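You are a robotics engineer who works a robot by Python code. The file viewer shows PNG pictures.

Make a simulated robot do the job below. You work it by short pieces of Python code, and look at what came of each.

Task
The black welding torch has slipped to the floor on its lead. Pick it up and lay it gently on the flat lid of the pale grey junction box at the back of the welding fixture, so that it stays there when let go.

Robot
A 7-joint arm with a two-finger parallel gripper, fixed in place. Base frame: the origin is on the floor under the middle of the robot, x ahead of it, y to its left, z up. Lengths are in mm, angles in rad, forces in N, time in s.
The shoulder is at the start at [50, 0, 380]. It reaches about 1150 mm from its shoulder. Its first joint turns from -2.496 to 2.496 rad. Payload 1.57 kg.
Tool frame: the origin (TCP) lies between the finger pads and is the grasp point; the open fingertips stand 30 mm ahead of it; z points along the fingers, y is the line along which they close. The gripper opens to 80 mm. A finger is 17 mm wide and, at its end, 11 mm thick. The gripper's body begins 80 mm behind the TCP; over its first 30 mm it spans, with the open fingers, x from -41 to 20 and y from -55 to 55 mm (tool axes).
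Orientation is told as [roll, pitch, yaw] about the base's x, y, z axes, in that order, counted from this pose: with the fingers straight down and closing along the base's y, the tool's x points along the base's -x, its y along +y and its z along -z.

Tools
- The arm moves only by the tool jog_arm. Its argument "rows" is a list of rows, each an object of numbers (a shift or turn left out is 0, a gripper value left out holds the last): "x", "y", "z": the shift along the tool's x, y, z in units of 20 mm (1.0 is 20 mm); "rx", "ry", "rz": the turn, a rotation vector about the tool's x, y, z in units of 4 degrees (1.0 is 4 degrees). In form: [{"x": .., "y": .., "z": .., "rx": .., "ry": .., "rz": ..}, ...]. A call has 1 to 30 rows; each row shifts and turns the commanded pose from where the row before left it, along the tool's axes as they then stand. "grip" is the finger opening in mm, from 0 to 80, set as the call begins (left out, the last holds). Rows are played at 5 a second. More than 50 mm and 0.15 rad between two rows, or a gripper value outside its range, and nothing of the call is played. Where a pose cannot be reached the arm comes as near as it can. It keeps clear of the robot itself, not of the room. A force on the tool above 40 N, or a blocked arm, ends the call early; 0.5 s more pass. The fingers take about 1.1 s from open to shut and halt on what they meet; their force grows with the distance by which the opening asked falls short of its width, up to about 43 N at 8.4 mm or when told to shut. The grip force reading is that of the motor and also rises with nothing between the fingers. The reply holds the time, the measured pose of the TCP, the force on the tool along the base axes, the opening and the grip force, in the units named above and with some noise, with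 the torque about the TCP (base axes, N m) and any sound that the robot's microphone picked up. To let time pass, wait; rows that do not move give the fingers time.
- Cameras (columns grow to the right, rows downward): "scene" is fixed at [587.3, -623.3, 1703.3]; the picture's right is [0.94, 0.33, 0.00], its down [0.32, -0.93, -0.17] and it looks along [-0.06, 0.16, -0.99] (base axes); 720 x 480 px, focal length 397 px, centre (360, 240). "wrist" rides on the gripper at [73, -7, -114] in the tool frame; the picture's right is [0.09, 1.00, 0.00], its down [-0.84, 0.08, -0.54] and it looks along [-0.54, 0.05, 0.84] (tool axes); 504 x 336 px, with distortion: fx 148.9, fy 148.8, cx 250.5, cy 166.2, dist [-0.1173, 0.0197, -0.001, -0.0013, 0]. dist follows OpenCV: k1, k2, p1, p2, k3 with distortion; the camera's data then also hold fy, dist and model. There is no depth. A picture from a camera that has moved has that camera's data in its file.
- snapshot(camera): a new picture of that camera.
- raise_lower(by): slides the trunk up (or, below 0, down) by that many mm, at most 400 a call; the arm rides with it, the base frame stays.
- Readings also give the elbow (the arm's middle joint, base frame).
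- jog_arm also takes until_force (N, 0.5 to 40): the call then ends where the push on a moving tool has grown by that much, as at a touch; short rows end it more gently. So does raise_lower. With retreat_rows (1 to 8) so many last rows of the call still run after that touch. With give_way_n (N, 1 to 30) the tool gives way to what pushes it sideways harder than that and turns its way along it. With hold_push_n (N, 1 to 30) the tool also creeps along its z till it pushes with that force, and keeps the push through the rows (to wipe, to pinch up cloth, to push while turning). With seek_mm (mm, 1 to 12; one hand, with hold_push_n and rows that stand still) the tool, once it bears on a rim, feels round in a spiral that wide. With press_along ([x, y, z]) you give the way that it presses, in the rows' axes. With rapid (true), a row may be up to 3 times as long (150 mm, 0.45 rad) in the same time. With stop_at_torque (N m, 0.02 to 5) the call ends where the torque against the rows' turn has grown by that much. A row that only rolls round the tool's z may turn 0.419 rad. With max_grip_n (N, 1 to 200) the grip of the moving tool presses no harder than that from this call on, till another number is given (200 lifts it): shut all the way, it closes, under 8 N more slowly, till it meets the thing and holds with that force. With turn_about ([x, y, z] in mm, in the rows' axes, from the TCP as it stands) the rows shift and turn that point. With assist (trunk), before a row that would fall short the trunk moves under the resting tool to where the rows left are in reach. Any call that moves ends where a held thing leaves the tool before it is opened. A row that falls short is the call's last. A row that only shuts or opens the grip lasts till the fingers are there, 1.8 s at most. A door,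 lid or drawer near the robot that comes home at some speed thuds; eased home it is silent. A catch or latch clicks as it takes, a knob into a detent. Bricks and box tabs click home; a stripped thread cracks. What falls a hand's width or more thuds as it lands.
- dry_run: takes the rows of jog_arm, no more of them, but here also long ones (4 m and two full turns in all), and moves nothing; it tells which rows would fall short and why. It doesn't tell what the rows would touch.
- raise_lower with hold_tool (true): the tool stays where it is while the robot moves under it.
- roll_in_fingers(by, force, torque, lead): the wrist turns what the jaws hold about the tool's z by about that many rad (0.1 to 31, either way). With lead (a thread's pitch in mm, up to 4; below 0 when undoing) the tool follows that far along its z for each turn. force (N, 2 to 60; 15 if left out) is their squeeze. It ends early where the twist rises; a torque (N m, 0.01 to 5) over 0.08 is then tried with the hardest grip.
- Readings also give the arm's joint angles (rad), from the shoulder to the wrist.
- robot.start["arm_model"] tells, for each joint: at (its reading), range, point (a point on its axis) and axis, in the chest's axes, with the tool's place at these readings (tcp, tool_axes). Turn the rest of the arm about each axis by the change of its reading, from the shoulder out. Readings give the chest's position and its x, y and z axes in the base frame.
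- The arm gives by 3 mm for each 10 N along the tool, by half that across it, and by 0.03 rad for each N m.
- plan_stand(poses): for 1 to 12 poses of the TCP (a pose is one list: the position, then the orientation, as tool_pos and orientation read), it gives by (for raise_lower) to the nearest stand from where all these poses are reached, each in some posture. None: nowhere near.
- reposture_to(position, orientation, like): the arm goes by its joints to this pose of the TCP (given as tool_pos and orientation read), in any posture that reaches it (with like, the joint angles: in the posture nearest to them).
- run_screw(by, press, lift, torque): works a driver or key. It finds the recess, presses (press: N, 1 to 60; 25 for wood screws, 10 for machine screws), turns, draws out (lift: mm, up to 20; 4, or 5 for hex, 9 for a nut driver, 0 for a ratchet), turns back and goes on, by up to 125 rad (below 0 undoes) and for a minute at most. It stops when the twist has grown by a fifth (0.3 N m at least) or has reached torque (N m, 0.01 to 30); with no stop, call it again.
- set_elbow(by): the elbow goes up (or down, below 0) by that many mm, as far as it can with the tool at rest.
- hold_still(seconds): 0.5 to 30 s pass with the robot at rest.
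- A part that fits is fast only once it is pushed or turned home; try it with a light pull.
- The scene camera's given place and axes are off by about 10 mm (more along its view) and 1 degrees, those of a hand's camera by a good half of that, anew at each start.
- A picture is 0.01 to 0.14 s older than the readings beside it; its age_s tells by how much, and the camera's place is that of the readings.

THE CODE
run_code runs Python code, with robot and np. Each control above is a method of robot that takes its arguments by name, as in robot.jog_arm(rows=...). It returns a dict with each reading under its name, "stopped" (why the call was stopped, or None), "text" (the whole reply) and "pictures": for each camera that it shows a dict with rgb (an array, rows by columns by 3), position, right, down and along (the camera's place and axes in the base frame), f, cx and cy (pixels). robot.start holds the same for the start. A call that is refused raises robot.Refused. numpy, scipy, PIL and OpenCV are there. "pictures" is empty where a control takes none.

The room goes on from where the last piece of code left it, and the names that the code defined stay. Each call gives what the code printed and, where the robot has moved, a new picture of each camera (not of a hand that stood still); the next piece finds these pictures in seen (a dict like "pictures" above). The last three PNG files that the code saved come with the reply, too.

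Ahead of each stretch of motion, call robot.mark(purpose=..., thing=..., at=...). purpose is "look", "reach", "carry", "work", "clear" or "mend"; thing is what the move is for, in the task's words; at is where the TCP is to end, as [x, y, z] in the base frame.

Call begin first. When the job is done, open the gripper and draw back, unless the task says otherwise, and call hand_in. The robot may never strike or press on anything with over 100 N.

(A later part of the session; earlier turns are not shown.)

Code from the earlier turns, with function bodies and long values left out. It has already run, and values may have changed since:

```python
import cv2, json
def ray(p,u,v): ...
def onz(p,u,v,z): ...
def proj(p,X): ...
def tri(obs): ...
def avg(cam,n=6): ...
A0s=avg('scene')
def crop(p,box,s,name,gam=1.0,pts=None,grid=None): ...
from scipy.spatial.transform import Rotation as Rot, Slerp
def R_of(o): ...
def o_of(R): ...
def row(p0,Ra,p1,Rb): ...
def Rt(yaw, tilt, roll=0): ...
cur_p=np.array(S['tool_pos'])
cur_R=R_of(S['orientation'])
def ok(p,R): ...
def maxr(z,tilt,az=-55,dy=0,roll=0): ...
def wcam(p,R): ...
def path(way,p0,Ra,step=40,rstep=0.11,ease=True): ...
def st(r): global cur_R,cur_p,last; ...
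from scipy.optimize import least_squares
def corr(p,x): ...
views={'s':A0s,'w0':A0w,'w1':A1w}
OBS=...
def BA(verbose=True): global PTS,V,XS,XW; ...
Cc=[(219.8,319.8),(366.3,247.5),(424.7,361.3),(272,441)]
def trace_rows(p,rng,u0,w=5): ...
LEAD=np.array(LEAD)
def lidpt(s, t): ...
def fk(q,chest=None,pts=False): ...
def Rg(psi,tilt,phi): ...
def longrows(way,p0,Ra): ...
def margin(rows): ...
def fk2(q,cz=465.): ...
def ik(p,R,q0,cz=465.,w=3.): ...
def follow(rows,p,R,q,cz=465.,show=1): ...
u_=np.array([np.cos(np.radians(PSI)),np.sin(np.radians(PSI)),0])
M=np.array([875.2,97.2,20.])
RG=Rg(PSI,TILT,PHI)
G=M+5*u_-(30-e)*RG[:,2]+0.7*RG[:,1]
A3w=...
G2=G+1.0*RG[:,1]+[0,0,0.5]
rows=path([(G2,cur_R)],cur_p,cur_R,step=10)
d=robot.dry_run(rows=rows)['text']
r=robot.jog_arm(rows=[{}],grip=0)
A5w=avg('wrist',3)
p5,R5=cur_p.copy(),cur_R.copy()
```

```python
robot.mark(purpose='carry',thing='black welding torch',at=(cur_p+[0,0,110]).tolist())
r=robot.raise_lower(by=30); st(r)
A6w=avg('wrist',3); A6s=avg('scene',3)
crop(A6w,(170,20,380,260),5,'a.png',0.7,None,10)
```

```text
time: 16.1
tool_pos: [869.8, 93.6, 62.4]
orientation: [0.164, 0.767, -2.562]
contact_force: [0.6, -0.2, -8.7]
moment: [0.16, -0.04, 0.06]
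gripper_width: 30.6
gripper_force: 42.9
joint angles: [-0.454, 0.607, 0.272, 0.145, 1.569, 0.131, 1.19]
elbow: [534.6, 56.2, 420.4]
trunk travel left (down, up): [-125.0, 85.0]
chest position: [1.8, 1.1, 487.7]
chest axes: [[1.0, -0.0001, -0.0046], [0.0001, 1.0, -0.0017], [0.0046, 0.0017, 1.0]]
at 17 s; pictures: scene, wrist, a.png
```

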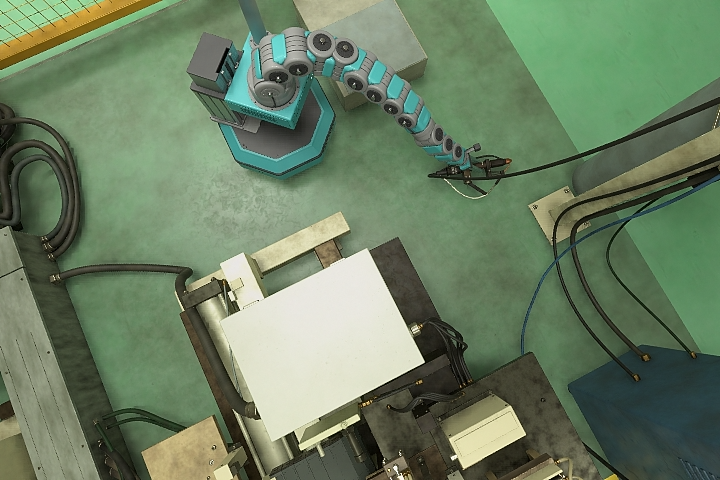

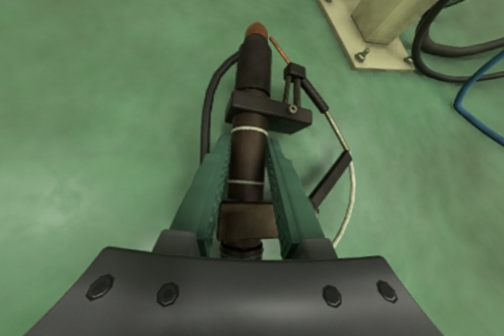

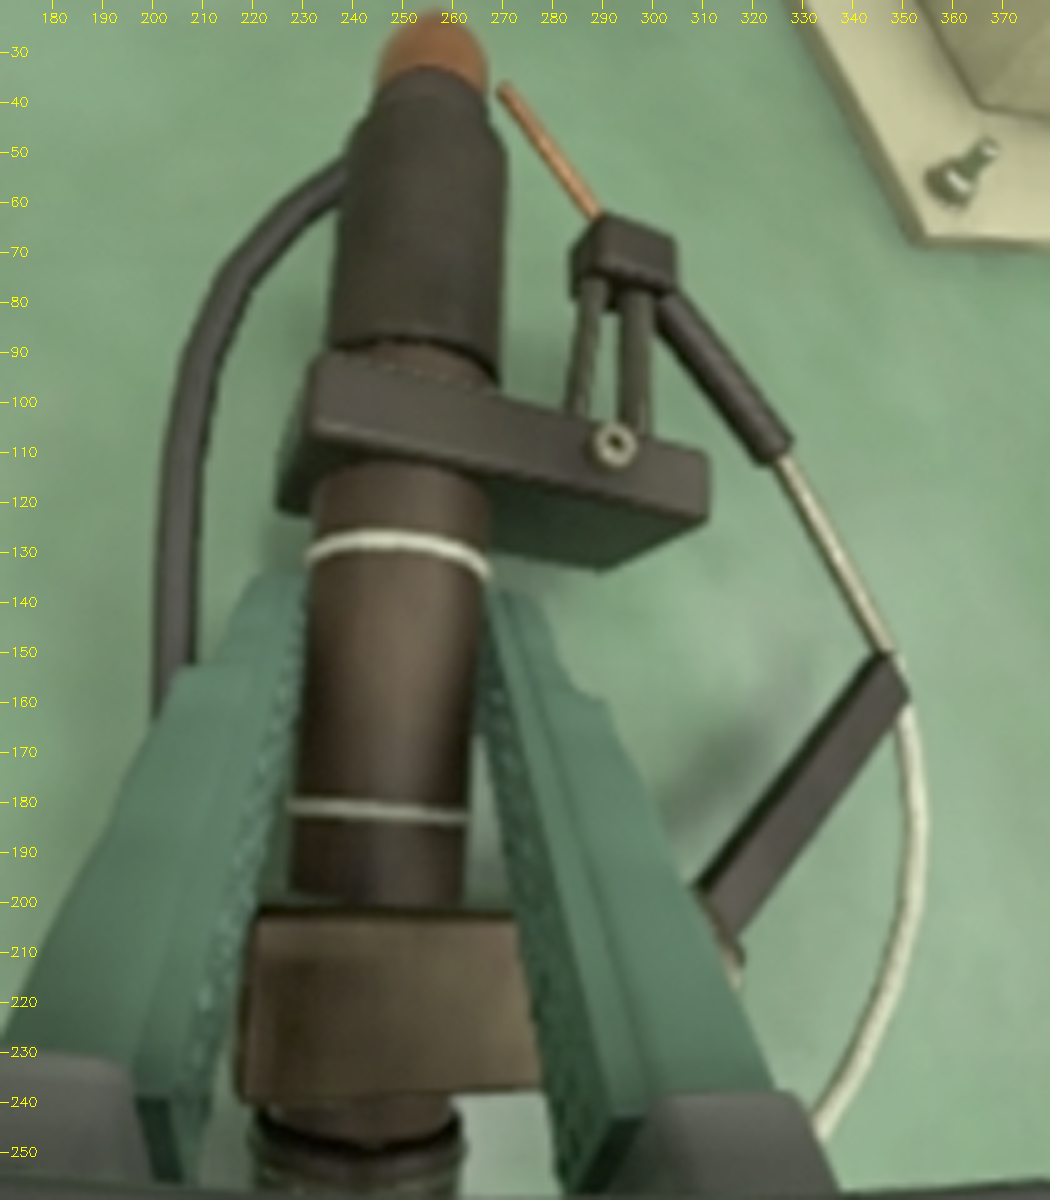

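```python
r=robot.hold_still(seconds=1.5); st(r)
A7w=avg('wrist',3)
def flow(A,B,pts,h=7):
    a=cv2.cvtColor(A['rgb'],cv2.COLOR_RGB2GRAY); b=cv2.cvtColor(B['rgb'],cv2.COLOR_RGB2GRAY)
    o,s,e=cv2.calcOpticalFlowPyrLK(a,b,np.float32(pts).reshape(-1,1,2),None,winSize=(2*h+1,2*h+1),maxLevel=2)
    return o.reshape(-1,2)
pts6=np.array([(256,33),(292.5,108),(349,154),(311,123),(232,104),(246,182)],float)
print((flow(A6w,A7w,pts6)-pts6).round(2).tolist())
crop(A7w,(170,10,380,260),5,'a.png',0.7,None,10)
crop(A6s,(380,90,720,230),4,'b.png',0.7,None,20)
```

```text
time: 18.7
tool_pos: [871.3, 95.0, 61.9]
orientation: [0.172, 0.766, -2.553]
contact_force: [0.0, -1.0, -9.4]
mean force: [0.29, 0.19, -9.21]
moment: [0.14, 0.02, 0.03]
gripper_width: 30.5
gripper_force: 42.9
joint angles: [-0.45, 0.607, 0.269, 0.145, 1.566, 0.127, 1.192]
elbow: [537.8, 55.1, 417.6]
trunk travel left (down, up): [-125.0, 85.0]
chest position: [1.8, 1.1, 487.8]
chest axes: [[1.0, 0.0, -0.0045], [0.0, 1.0, -0.0017], [0.0045, 0.0017, 1.0]]
[[0.04, 0.07], [-0.02, -0.01], [-0.01, 0.05], [-0.06, 0.03], [0.03, 0.06], [-0.07, -0.0]]
at 19 s; pictures: scene, wrist, a.png, b.png
```

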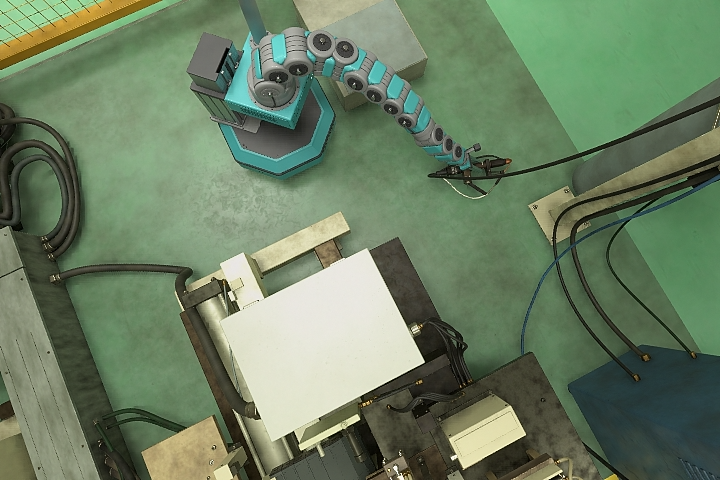

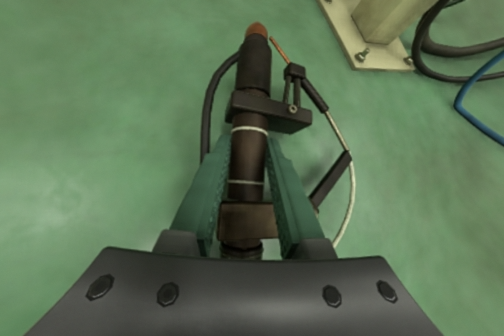

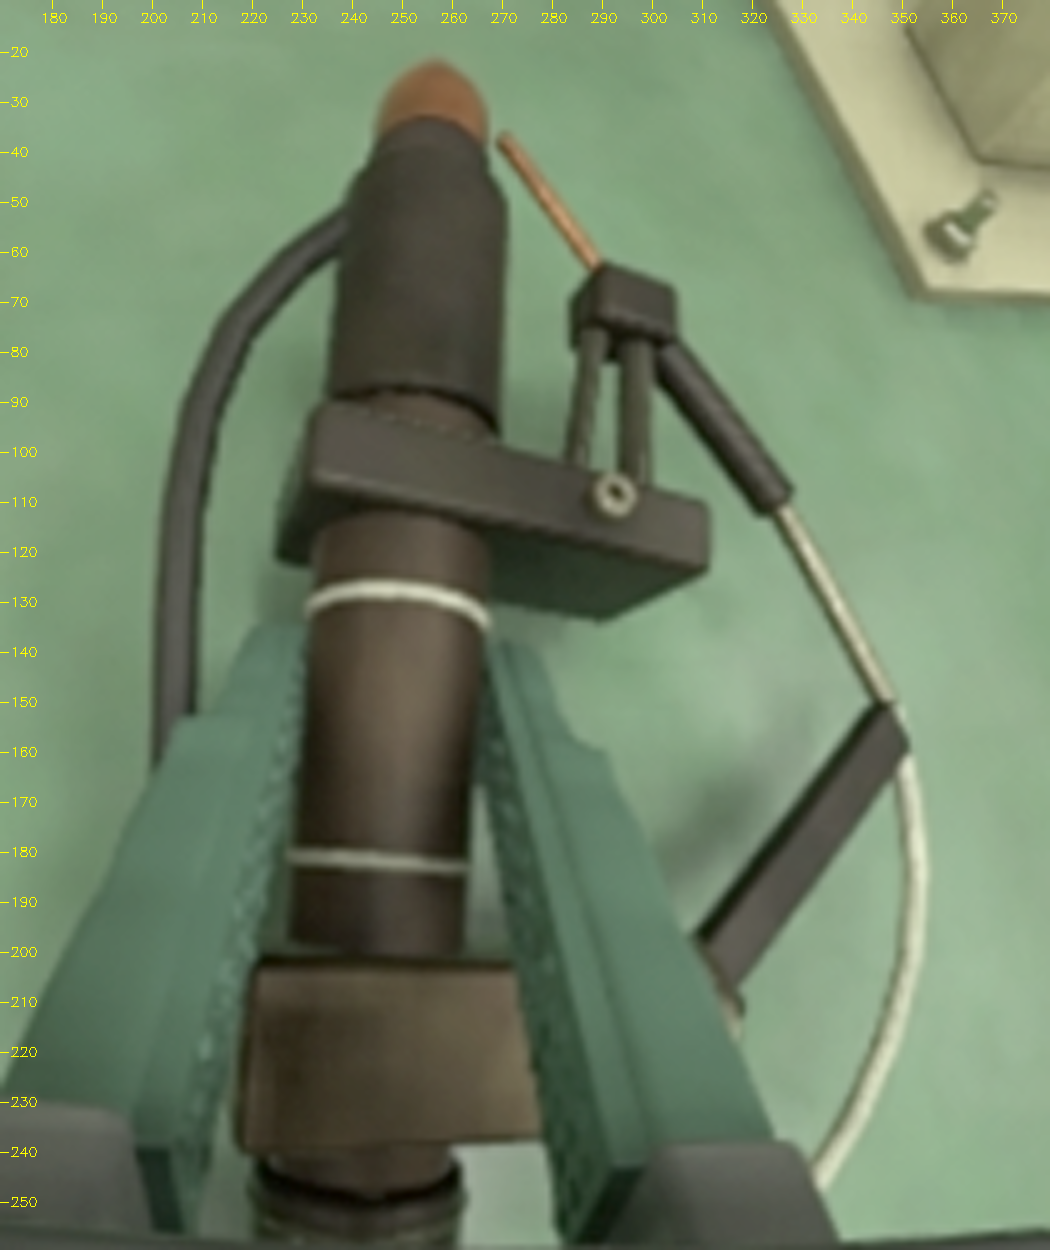

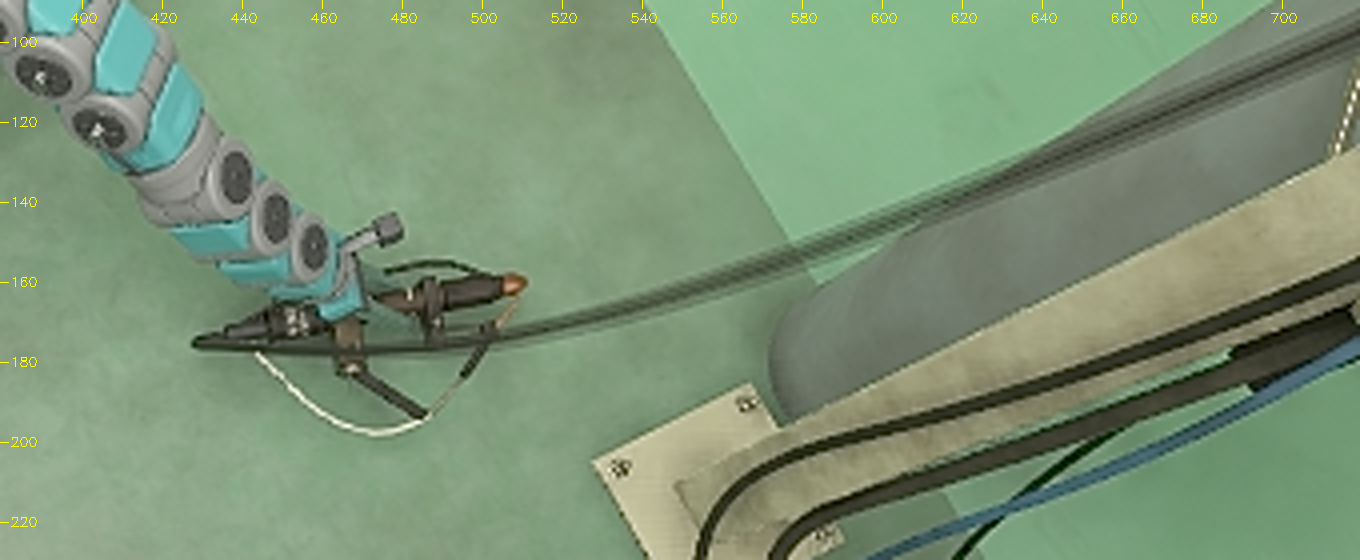

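```python
W5=corr(A5w,XW)
# name: (px on floor, height, px lifted)
TP={'bolt2':((290.8,105),43,(292.5,108.2)),'guide':((329.5,108),21,(324.5,109.5)),'strutA':((357.5,148),24,(347,149.5)),'strutB':((364,156.5),24,(351.5,158)),
'br2RL':((228.8,105.5),40,(231.5,104.3)),'br2RR':((313,120),40,(311,123.3)),'br2bL':((227,124.5),2,(225,121.3)),'br2bR':((295,134.3),2,(290,133.7)),
'blkRL':((213,239.5),42,(217.5,239)),'blkFL':((220.5,199.5),42,(220.5,201)),'wire':((268.7,43.7),21,(270,36.7)),'head':((296.5,70),31,(296.5,69)),'noz':((255,41),34,(256,32.7))}
TX=np.array([onz(W5,*a,z) for a,z,b in TP.values()]); 
TXt=(TX-p5)@R5   # in tool frame at grasp
camTool=corr(wcam(np.zeros(3),np.eye(3)),XW)
Ct=(M+5*u_+[0,0,1]-p5)@R5; ut=u_@R5; zt=np.array([0,0,1.])@R5; bt=np.cross(ut,zt)
def fitpose(px,idx=None):
    idx=list(range(len(TXt))) if idx is None else idx
    def f(x):
        Rm=Rot.from_rotvec(x[3]*ut+x[4]*bt+x[5]*zt).as_matrix(); t=x[0]*ut+x[1]*bt+x[2]*zt
        return np.concatenate([proj(camTool,Rm@(TXt[i]-Ct)+Ct+t)-q for i,q in zip(idx,px)])
    so=least_squares(f,np.zeros(6),loss='soft_l1'); x=so.x
    print('shift along/side/up',x[:3],'roll(bracket down), pitch(tip up), yaw',np.degrees(x[3:]),'rms',np.sqrt(np.mean(so.fun**2)).round(2))
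    return Rot.from_rotvec(x[3]*ut+x[4]*bt+x[5]*zt).as_matrix(),x[0]*ut+x[1]*bt+x[2]*zt
px7=np.array([b for a,z,b in TP.values()],float)
Rin,tin=fitpose(px7)
# outline of the torch (a,b,z relative to grasp point on axis)
OUT={'rear':(-195,0,-10.5),'grip':(-140,0,-18),'blk_r':(-71,-22,-21),'blk_r2':(-71,60,-21),'blk_f':(-44,-22,-21),'blk_f2':(-44,60,-21),'br2':(42,-20,-19),'br2b':(42,55,-19),'front':(110,0,-17),'tip':(146,0,-3),'loop':(-25,135,-3),'strut':(12,128,-5),'loop2':(-90,105,-3),'hose':(30,-40,-4)}
def outline(p,R,Rin,tin): return {k:p+R@(Rin@(a*ut+b*bt+z*zt)+Ct+tin) for k,(a,b,z) in OUT.items()}
for k,v in outline(cur_p,cur_R,Rin,tin).items(): print(k,v)
```

```text
shift along/side/up [ 2.2 -0.  -0.7] roll(bracket down), pitch(tip up), yaw [7.  5.  0.5] rms 0.81
rear [709.6  14.4  21.9]
grip [758.6  40.5  19.4]
blk_r [809.6  91.6  25.2]
blk_r2 [847.5  19.5  15.4]
blk_f [833.6 103.8  27.6]
blk_f2 [871.4  31.7  17.8]
br2 [910.7 140.8  37. ]
br2b [945.3  74.9  28. ]
front [980.2 153.8  42.6]
tip [1011.8  168.1   59.7]
loop [922.5 -28.2  28.3]
strut [952.1  -5.   30.5]
loop2 [851.  -31.3  26.1]
hose [890.5 150.7  53.1]
at 19 s; pictures: none, as the robot has not moved
```

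```python
def check(name='a.png'):
    global Aw,As,Rin,tin,pxc,Aref
    Aw=robot.snapshot(camera='wrist')['pictures']['wrist']; As=robot.snapshot(camera='scene')['pictures']['scene']
    crop(Aw,(170,10,380,260),4,name,0.7,pxc,10)
pxc=px7.copy()
r=robot.raise_lower(by=85); st(r)
check()
crop(As,(380,60,720,260),4,'b.png',0.7,None,20)
```

```text
time: 20.2
tool_pos: [871.1, 94.9, 148.3]
orientation: [0.169, 0.765, -2.556]
contact_force: [-0.5, -0.5, -10.4]
moment: [0.29, -0.07, -0.02]
gripper_width: 30.5
gripper_force: 42.9
joint angles: [-0.456, 0.613, 0.271, 0.141, 1.566, 0.129, 1.201]
elbow: [532.0, 56.9, 505.9]
trunk travel left (down, up): [-210.0, 0.0]
chest position: [3.4, 0.8, 577.7]
chest axes: [[1.0, 0.0001, -0.0046], [-0.0001, 1.0, -0.0017], [0.0046, 0.0017, 1.0]]
at 21 s; pictures: scene, wrist, a.png, b.png
```

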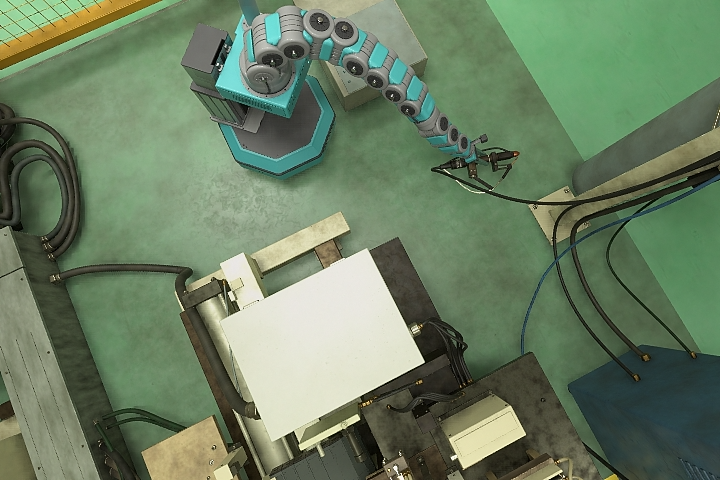

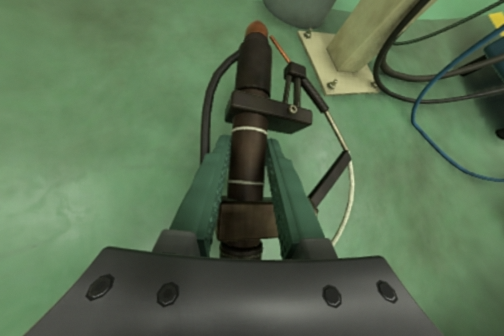

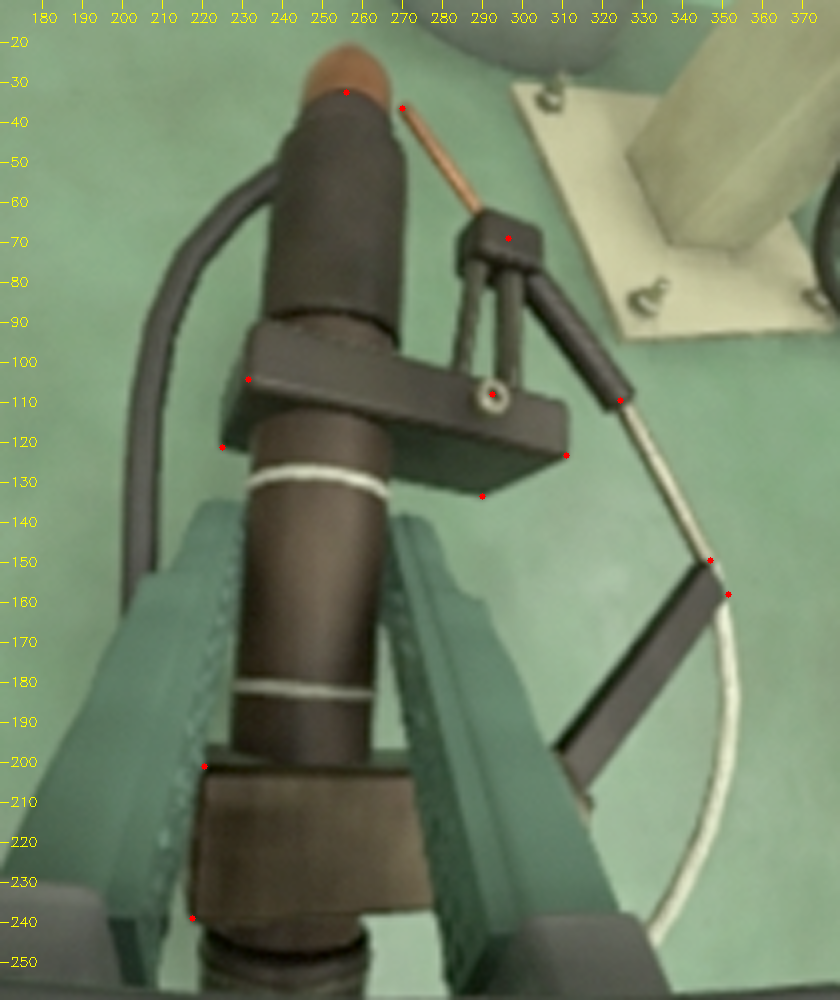

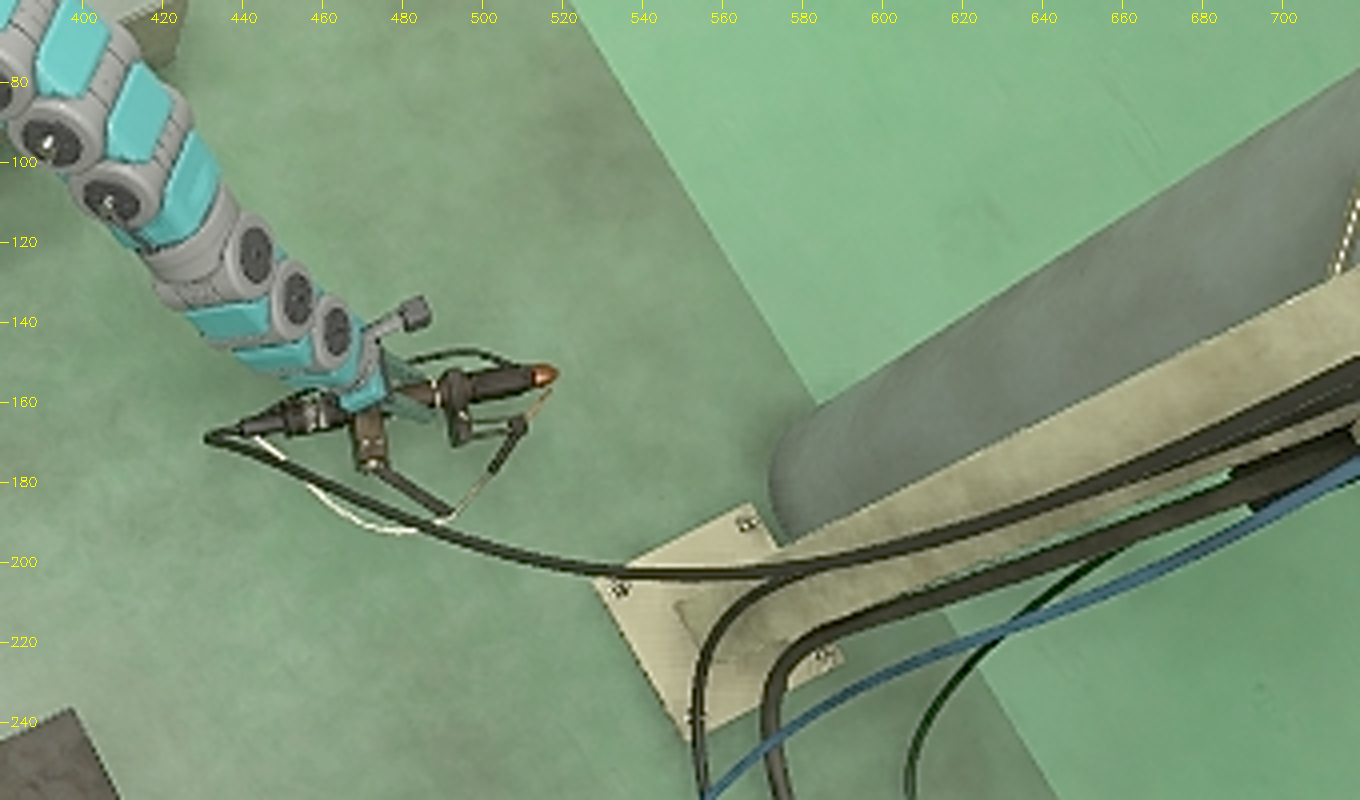

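```python
r=robot.hold_still(seconds=2); st(r)
A8w=avg('wrist',3);A8s=avg('scene',3)
print((flow(A7w,A8w,pts6)-pts6).round(2).tolist())
def trace_cols(p,guess,w=4):
    g=p['rgb'].astype(float).mean(2); out=[]
    for u,v in guess:
        a=int(round(v))-w; seg=g[a:a+2*w+1,int(u)]; k=np.clip(seg.min()+15-seg,0,None); out.append((u,a+(k*np.arange(len(seg))).sum()/k.sum()))
    return out
def onplane(p,u,v,P0,az):
    n=np.array([-np.sin(az),np.cos(az),0]); o,d=ray(p,u,v); X=o+d*((P0-o)@n)/(d@n); return X,(X-P0)@np.array([np.cos(az),np.sin(az),0])
c=np.polyfit(LEAD[2:16,0],LEAD[2:16,1],1); az=np.arctan(c[0]); print(np.degrees(az))
P0=np.array([693,np.polyval(c,693),0])
g0=trace_cols(A0s,[(515,162),(550,153),(580,143),(600,137),(630,126),(660,115),(690,103),(718,91)])
for u,v in g0: print(u,round(v,1),*onplane(V['s'],u,v,P0,az))
crop(A8s,(420,100,720,240),5,'b.png',0.6,None,10)
```

```text
time: 22.8
tool_pos: [871.2, 94.7, 148.4]
orientation: [0.172, 0.764, -2.555]
contact_force: [0.4, 0.6, -9.7]
mean force: [-0.16, 0.01, -9.56]
moment: [0.28, -0.12, -0.01]
gripper_width: 30.5
gripper_force: 42.6
joint angles: [-0.452, 0.611, 0.269, 0.141, 1.564, 0.129, 1.201]
elbow: [532.0, 56.9, 505.9]
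trunk travel left (down, up): [-210.0, 0.0]
chest position: [3.4, 0.8, 577.8]
chest axes: [[1.0, 0.0, -0.0046], [0.0, 1.0, -0.0017], [0.0046, 0.0017, 1.0]]
[[0.47, -1.16], [0.21, 0.27], [-0.86, -0.15], [0.0, -0.16], [-0.05, 0.01], [-0.45, 0.41]]
-17.80022403619258
515 162.3 [895.3 -75.5 556.5] 212.45024005799397
550 154.0 [940.3 -90.  696.2] 259.73427305107805
580 144.6 [966.9 -98.5 799.1] 287.64289955983554
600 137.1 [ 979.5 -102.6  860.7] 300.94239275356824
630 126.0 [ 995.9 -107.8  939. ] 318.11694702523886
660 112.9 [1006.4 -111.2 1008.5] 329.20451557740233
690 101.5 [1017.9 -114.9 1064.1] 341.2247254624639
718 90.1 [1026.1 -117.5 1110. ] 349.8488408731151
at 23 s; pictures: scene, wrist, b.png
```

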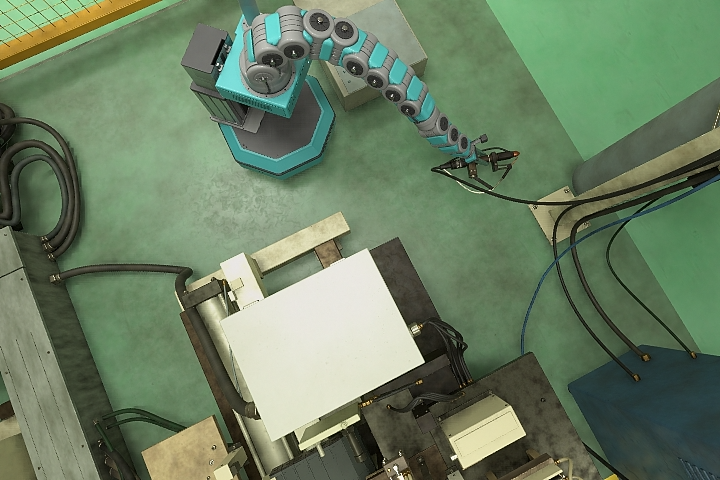

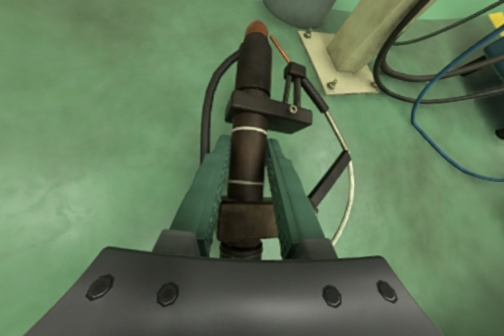

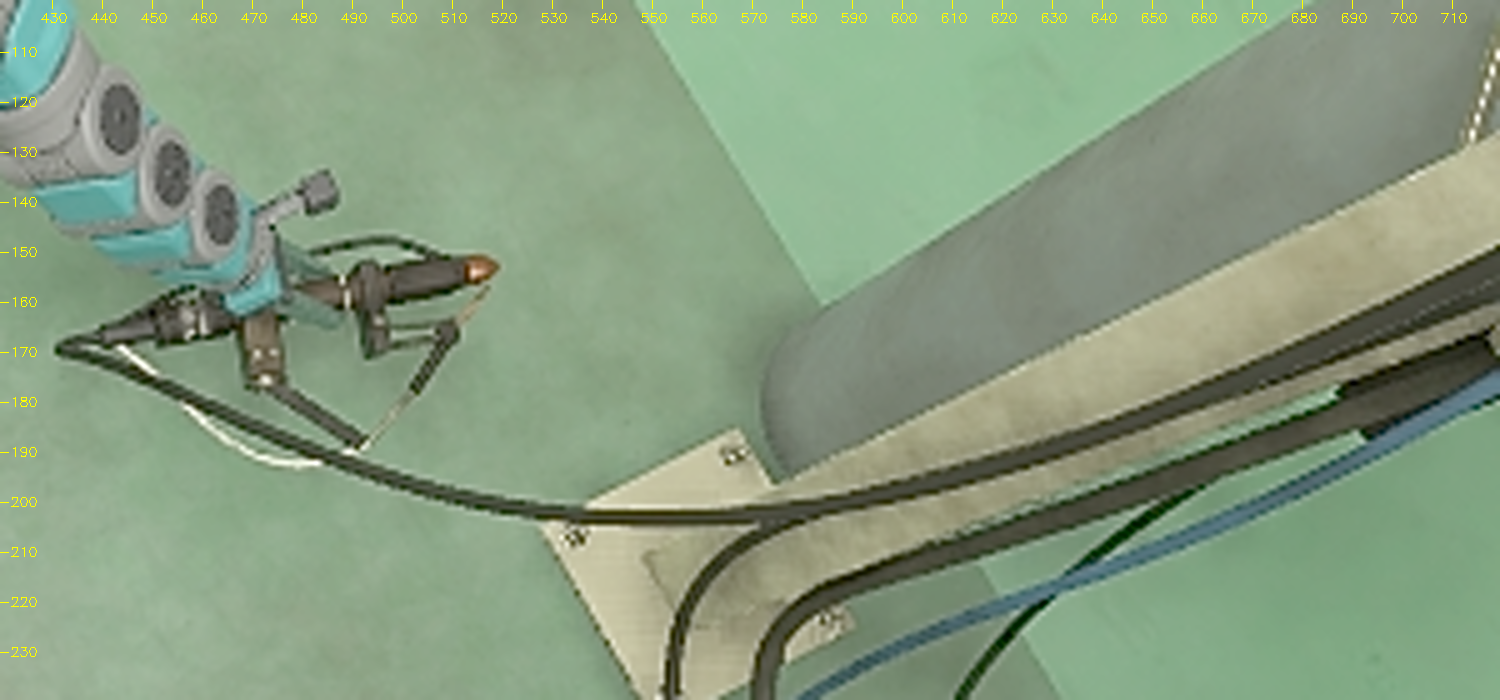

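```python
print((flow(Aw,A8w,pts6)-pts6).round(2).tolist())
s=robot.snapshot(camera='wrist'); print(s['text'])
def wrench(n=25):
    F=[];Mo=[]
    for i in range(n):
        s=robot.snapshot(camera='wrist'); F.append(s['contact_force']);Mo.append(s['moment'])
    F=np.array(F);Mo=np.array(Mo)
    print('F',F.mean(0).round(2).tolist(),F.std(0).round(2).tolist(),'M',Mo.mean(0).round(3).tolist(),Mo.std(0).round(3).tolist(),s['time'])
    F=F.mean(0)/1;Mo=Mo.mean(0); Mc=Mo-np.cross(cur_R@Ct/1000,F)
    print('about contact: pitch',round(Mc@cur_R[:,1],3),'roll',round(Mc@(cur_R@Rin@ut),3))
if 'moment' in s: wrench()
Aw=avg('wrist',3);print((flow(A8w,Aw,pts6)-pts6).round(2).tolist())
g1=trace_cols(A8s,[(440,171.5),(450,176.5),(460,181),(470,185),(480,189),(500,196),(520,201),(540,203),(560,203),(600,198),(640,187.5),(680,173),(715,157)],2)
for u,v in g1: print(u,round(v,1),*onplane(V['s'],u,v,P0,az))
```

```text
[[0.21, -0.34], [0.03, -0.01], [-0.24, -0.04], [0.12, -0.0], [-0.09, -0.12], [-0.13, 0.12]]
taken
[[-0.01, 0.02], [0.0, 0.01], [-0.01, 0.0], [-0.03, 0.01], [0.01, 0.03], [-0.03, -0.0]]
440 171.5 [723.3 -20.3 158.4] 31.828113539276757
450 175.6 [763.8 -33.3 182.9] 74.3786422083789
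460 181.0 [806.1 -46.9 195.1] 118.82240312419839
470 186.0 [846.5 -59.8 210.6] 161.21458293908395
480 190.0 [883.2 -71.6 233.6] 199.7614590077996
500 197.0 [950.1 -93.1 284.8] 269.9859680325966
520 202.0 [1006. -111.  346.] 328.733216932373
540 203.2 [1045.6 -123.8  425. ] 370.29339477149995
560 202.9 [1076.3 -133.6  503.3] 402.5727150505873
600 198.5 [1117.2 -146.7  650.3] 445.51879453896197
640 187.5 [1132.8 -151.7  787.4] 461.86754468097143
680 174.0 [1139.4 -153.9  900.2] 468.8450075732302
715 157.2 [1134.4 -152.3  989.2] 463.6261570574726
at 23 s; pictures: none, as the robot has not moved
```

```python
pxc=px7+0
pxc=flow(A7w,Aw,px7); Rin,tin=fitpose(pxc)
def Tt(psi,th,rho=0):
    Rm=Rot.from_euler('xyz',[rho,-th,psi],degrees=True).as_matrix()
    return np.array([Rm[:,0],-Rm[:,1],Rm[:,2]]).T
def toolpose(Cw,psi,th,rho=0):
    Bm=Rin@np.array([ut,bt,zt]).T; R=Tt(psi,th,rho)@Bm.T
    return np.array(Cw,float)-R@(Ct+tin),R
def torchpose(p,R):
    Bm=R@Rin@np.array([ut,bt,zt]).T; Rm=np.array([Bm[:,0],-Bm[:,1],Bm[:,2]]).T
    e=Rot.from_matrix(Rm).as_euler('xyz',degrees=True); return p+R@(Ct+tin),e[2],-e[1],e[0]
print(torchpose(cur_p,cur_R))
zl=(PTS['lidB'][2]+PTS['lidC'][2])/2
LID=np.array([onz(V['s'],u,v,zl) for u,v in Cc]);print(LID,lidpt(50,-150))
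Wp=[toolpose([840,140,290],35,42,4),toolpose([760,125,500],32,65,0),toolpose([690,30,780],15,65,0),toolpose([600,-260,895],-15,65,0),toolpose([500,-500,905],-45,65,0)]
print(robot.dry_run(rows=longrows(Wp,cur_p,cur_R))['text'])
rows=path(Wp,cur_p,cur_R,step=35,rstep=0.09);print(len(rows))
q,P=follow(rows,cur_p,cur_R,last['joint angles'],577.8,3)
```

```text
shift along/side/up [ 2.5 -0.  -1. ] roll(bracket down), pitch(tip up), yaw [7.4 5.8 0.6] rms 0.85
(array([882.4, 101.2, 135.7]), np.float64(26.96952385549145), np.float64(5.82433248062971), np.float64(7.314900095585988))
[[ 282.8 -765.9  748. ]
 [ 557.6 -491.2  748. ]
 [ 771.1 -701.9  748. ]
 [ 494.9 -978.6  748. ]] [ 455.2 -593.7  748. ]
would fall short: row 3, 4, 5 (row 3: joint 3, 4 at its end (1 is at the shoulder); short by 88.0 mm and 0.07 rad; another posture of the arm reaches the last pose; with assist the robot looks for a place from which the rows are in reach)
41
0 [870.  98. 153.] [-0.5, 0.62, 0.3, 0.14, 1.63, 0.14, 1.15] err 0.0 lead 94
3 [857. 117. 199.] [-0.82, 0.65, 0.49, 0.15, 2.06, 0.24, 0.83] err 0.0 lead 108
6 [835. 129. 263.] [-0.99, 0.65, 0.61, 0.19, 2.29, 0.34, 0.62] err 0.0 lead 126
9 [806. 128. 342.] [-0.79, 0.51, 0.63, 0.31, 2.18, 0.43, 0.13] err 0.0 lead 155
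12 [764. 122. 442.] [-0.5, 0.41, 0.63, 0.43, 2.02, 0.48, -0.31] err 0.0 lead 198
15 [732. 110. 541.] [-0.28, 0.34, 0.63, 0.53, 1.96, 0.48, -0.61] err 0.0 lead 231
18 [708.  85. 649.] [-0.09, 0.25, 0.63, 0.61, 2.11, 0.44, -0.89] err 0.0 lead 264
21 [685.  48. 743.] [0.03, 0.15, 0.42, 0.65, 2.53, 0.48, -0.75] err 4.5 lead 315
24 [659.  -3. 802.] [0.06, 0.07, 0.28, 0.65, 2.86, 0.46, -0.58] err 16.7 lead 359
27 [632. -92. 849.] [0.21, 0.03, 0.41, 0.65, 2.86, 0.41, -0.82] err 18.7 lead 411
30 [ 602. -197.  882.] [0.4, 0.01, 0.49, 0.65, 2.86, 0.38, -0.97] err 7.2 lead 476
33 [ 569. -293.  893.] [0.52, 0.01, 0.6, 0.64, 2.86, 0.38, -1.18] err 0.1 lead 539
36 [ 531. -388.  898.] [0.58, 0.02, 0.63, 0.61, 2.86, 0.39, -1.24] err 5.5 lead 606
39 [ 493. -476.  900.] [0.6, 0.04, 0.63, 0.57, 2.86, 0.4, -1.24] err 12.0 lead 652
40 [ 488. -487.  900.] [0.6, 0.04, 0.63, 0.57, 2.86, 0.4, -1.24] err 12.8 lead 656
at 23 s; pictures: scene, wrist
```

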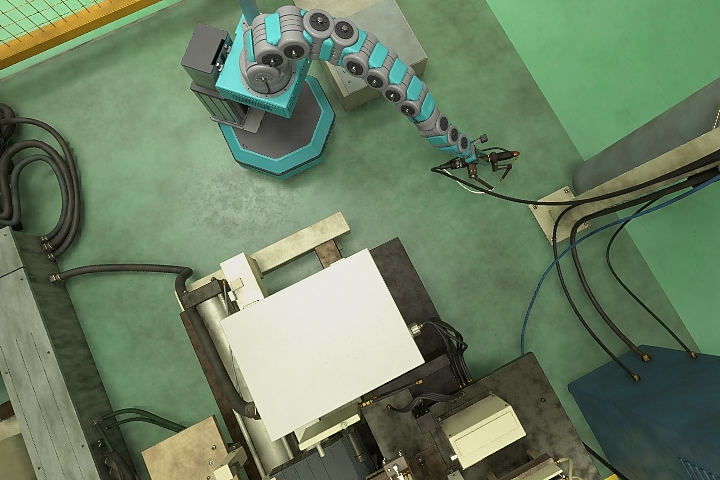

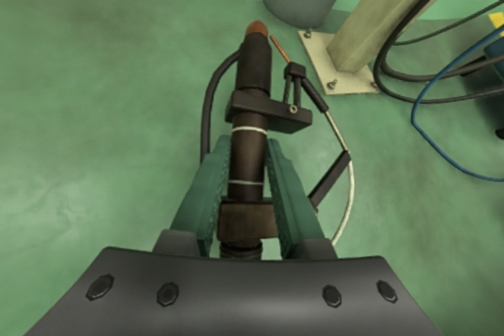

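```python
def pol(r,az,z): return [50+r*np.cos(np.radians(az)),r*np.sin(np.radians(az)),z]
OUT2=np.array([(-195,0,-10.5),(-180,0,-10.5),(-165,0,-10.5),(-150,0,-10.5),(-142,0,-18),(-110,0,-18),(-73,-22,-21),(-73,60,-21),(-46,-22,-21),(-46,60,-21),(42,-20,-19),(42,55,-19),(110,0,-17),(-25,135,-3),(-90,105,-3),(-165,15,-3)],float)
for th in (55,65):
  for r_ in (760,800,840):
    Wp=[toolpose(pol(820,10,290),35,0.65*th,4),toolpose(pol(r_,8,520),30,th,0),toolpose(pol(r_,0,800),18,th,0),toolpose(pol(r_,-22,960),-8,th,0),toolpose(pol(r_,-42,975),-32,th,0),toolpose(pol(790,-55,950),-48,th,0),toolpose(pol(860,-55,830),-48,25,0),toolpose(pol(870,-55,772),-48,2,0)]
    print(th,r_,robot.dry_run(rows=longrows(Wp,cur_p,cur_R))['text'])
for n,(a,b) in dict(blue1=((V['s'],522,340),(V['w1'],300,114)),blue2=((V['s'],545,268),(V['w2'],395,125)),blk=((V['s'],553,235),(V['w2'],366,85))).items(): print(n,tri([a,b]))
```

```text
55 760 would fall short: row 4, 5, 6, 8 (row 4: joint 5 at its end (1 is at the shoulder); short by 197.0 mm and 0.279 rad; another posture of the arm reaches the last pose; with assist the robot looks for a place from which the rows are in reach)
55 800 would fall short: row 4, 8 (row 4: joint 5 at its end (1 is at the shoulder); short by 160.0 mm and 0.209 rad; another posture of the arm reaches the last pose; with assist the robot looks for a place from which the rows are in reach)
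55 840 would fall short: row 8 (row 8: joint 5 at its end (1 is at the shoulder); short by 11.0 mm and 0.087 rad; another posture of the arm reaches the last pose; with assist the robot looks for a place from which the rows are in reach)
65 760 would fall short: row 5, 6, 7, 8 (row 5: joint 3, 5 at its end (1 is at the shoulder); short by 242.0 mm and 0.384 rad; another posture of the arm reaches the last pose; with assist the robot looks for a place from which the rows are in reach)
65 800 would fall short: row 5, 6, 7, 8 (row 5: joint 3, 5 at its end (1 is at the shoulder); short by 144.0 mm and 0.227 rad; another posture of the arm reaches the last pose; with assist the robot looks for a place from which the rows are in reach)
65 840 would fall short: row 6, 7, 8 (row 6: joint 3, 5 at its end (1 is at the shoulder); short by 137.0 mm and 0.209 rad; another posture of the arm reaches the last pose; with assist the robot looks for a place from which the rows are in reach)
blue1 (array([1314.6, -542.2,  -72.4]), [13.6, 13.6])
blue2 (array([1268.6, -242.5,   28.2]), [10.1, 10.1])
blk (array([1278.3,  -82.2,   35.5]), [9.0, 9.0])
at 23 s; pictures: scene, wrist
```

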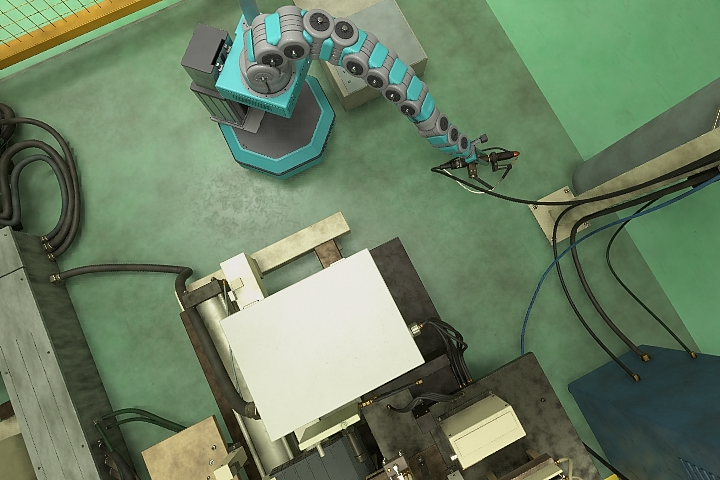

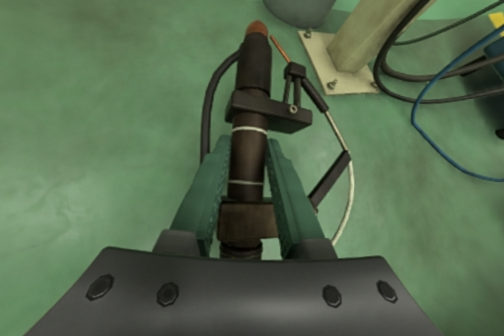

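```python
for th in (55,62):
 for off in (25,35,45):
  for r_ in (790,830):
    Wp=[toolpose(pol(820,10,290),10+min(off,30),0.65*th,4),toolpose(pol(r_,8,520),8+off,th,0),toolpose(pol(r_,0,800),off,th,0),toolpose(pol(r_,-22,960),-22+off,th,0),toolpose(pol(r_,-42,975),-42+off,th,0),toolpose(pol(810,-53,940),-53+off*0.8,th-7,0),toolpose(pol(855,-54,835),-38,25,0),toolpose(pol(865,-54,790),-42,9,0),toolpose(pol(865,-54,772),-44,5,0)]
    print(th,off,r_,robot.dry_run(rows=longrows(Wp,cur_p,cur_R))['text'][:150])
```

```text
55 25 790 every row is in reach
55 25 830 every row is in reach
55 35 790 every row is in reach
55 35 830 every row is in reach
55 45 790 every row is in reach
55 45 830 every row is in reach
62 25 790 would fall short: row 8, 9 (row 8: joint 5 at its end (1 is at the shoulder); short by 5.0 mm and 0.035 rad; another posture of the arm reaches the la
62 25 830 would fall short: row 8, 9 (row 8: joint 5 at its end (1 is at the shoulder); short by 5.0 mm and 0.035 rad; another posture of the arm reaches the la
62 35 790 every row is in reach
62 35 830 every row is in reach
62 45 790 every row is in reach
62 45 830 every row is in reach
at 23 s; pictures: scene, wrist
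```

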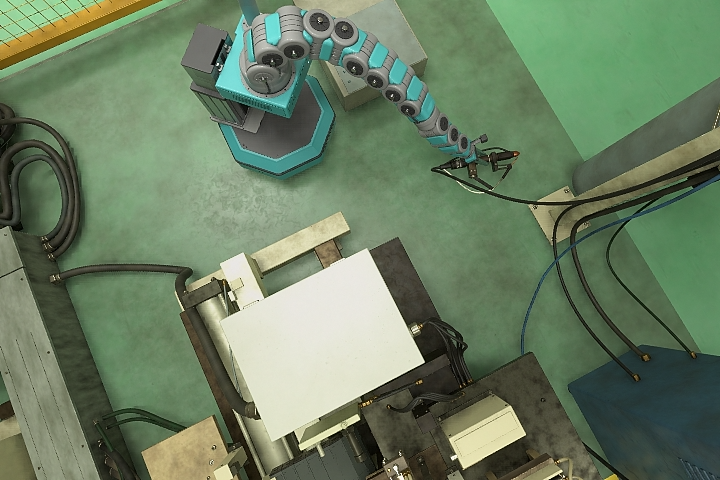

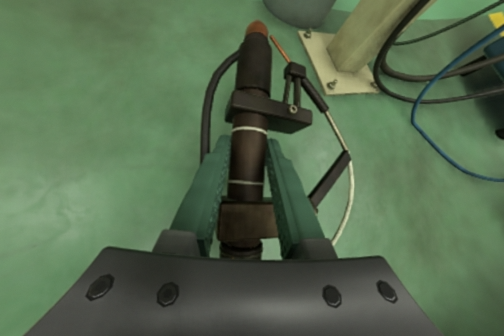

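```python
TH=62
W1=toolpose(pol(820,10,290),40,42,4); W2=toolpose(pol(805,7,540),42,TH,0)
rows=path([W1,W2],cur_p,cur_R,step=26,rstep=0.07); print(len(rows))
d=robot.dry_run(rows=rows)['text']; print(d)
if 'every' in d:
    robot.mark(purpose='carry',thing='black welding torch',at=W2[0].tolist())
    r=robot.jog_arm(rows=rows); st(r); print('aim',W2[0],o_of(W2[1]).round(3).tolist())
    check(); crop(As,(330,0,720,280),4,'b.png',0.7,None,20)
    Mc=np.array(r['moment'])-np.cross(cur_R@Ct/1000,r['contact_force']); print('pitch torque',Mc@cur_R[:,1])
```

```text
22
every row is in reach
time: 27.6
tool_pos: [833.9, 86.4, 535.7]
orientation: [2.567, 1.35, -0.046]
contact_force: [-0.5, 1.1, -8.9]
moment: [0.35, 0.1, 0.03]
gripper_width: 30.5
gripper_force: 43.0
joint angles: [-0.356, 0.374, 0.51, 0.367, 1.909, 0.428, 0.061]
elbow: [468.5, -84.3, 676.3]
joints allow a turn about the tool's z of: [2.967, -3.142]
trunk travel left (down, up): [-210.0, 0.0]
chest position: [2.2, 0.7, 572.3]
chest axes: [[1.0, 0.0, -0.0041], [0.0, 1.0, -0.0009], [0.0041, 0.0009, 1.0]]
aim [835.1  87.1 536.3] [2.564, 1.34, -0.051]
pitch torque 0.2222497394656918
at 28 s; pictures: scene, wrist, a.png, b.png
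```

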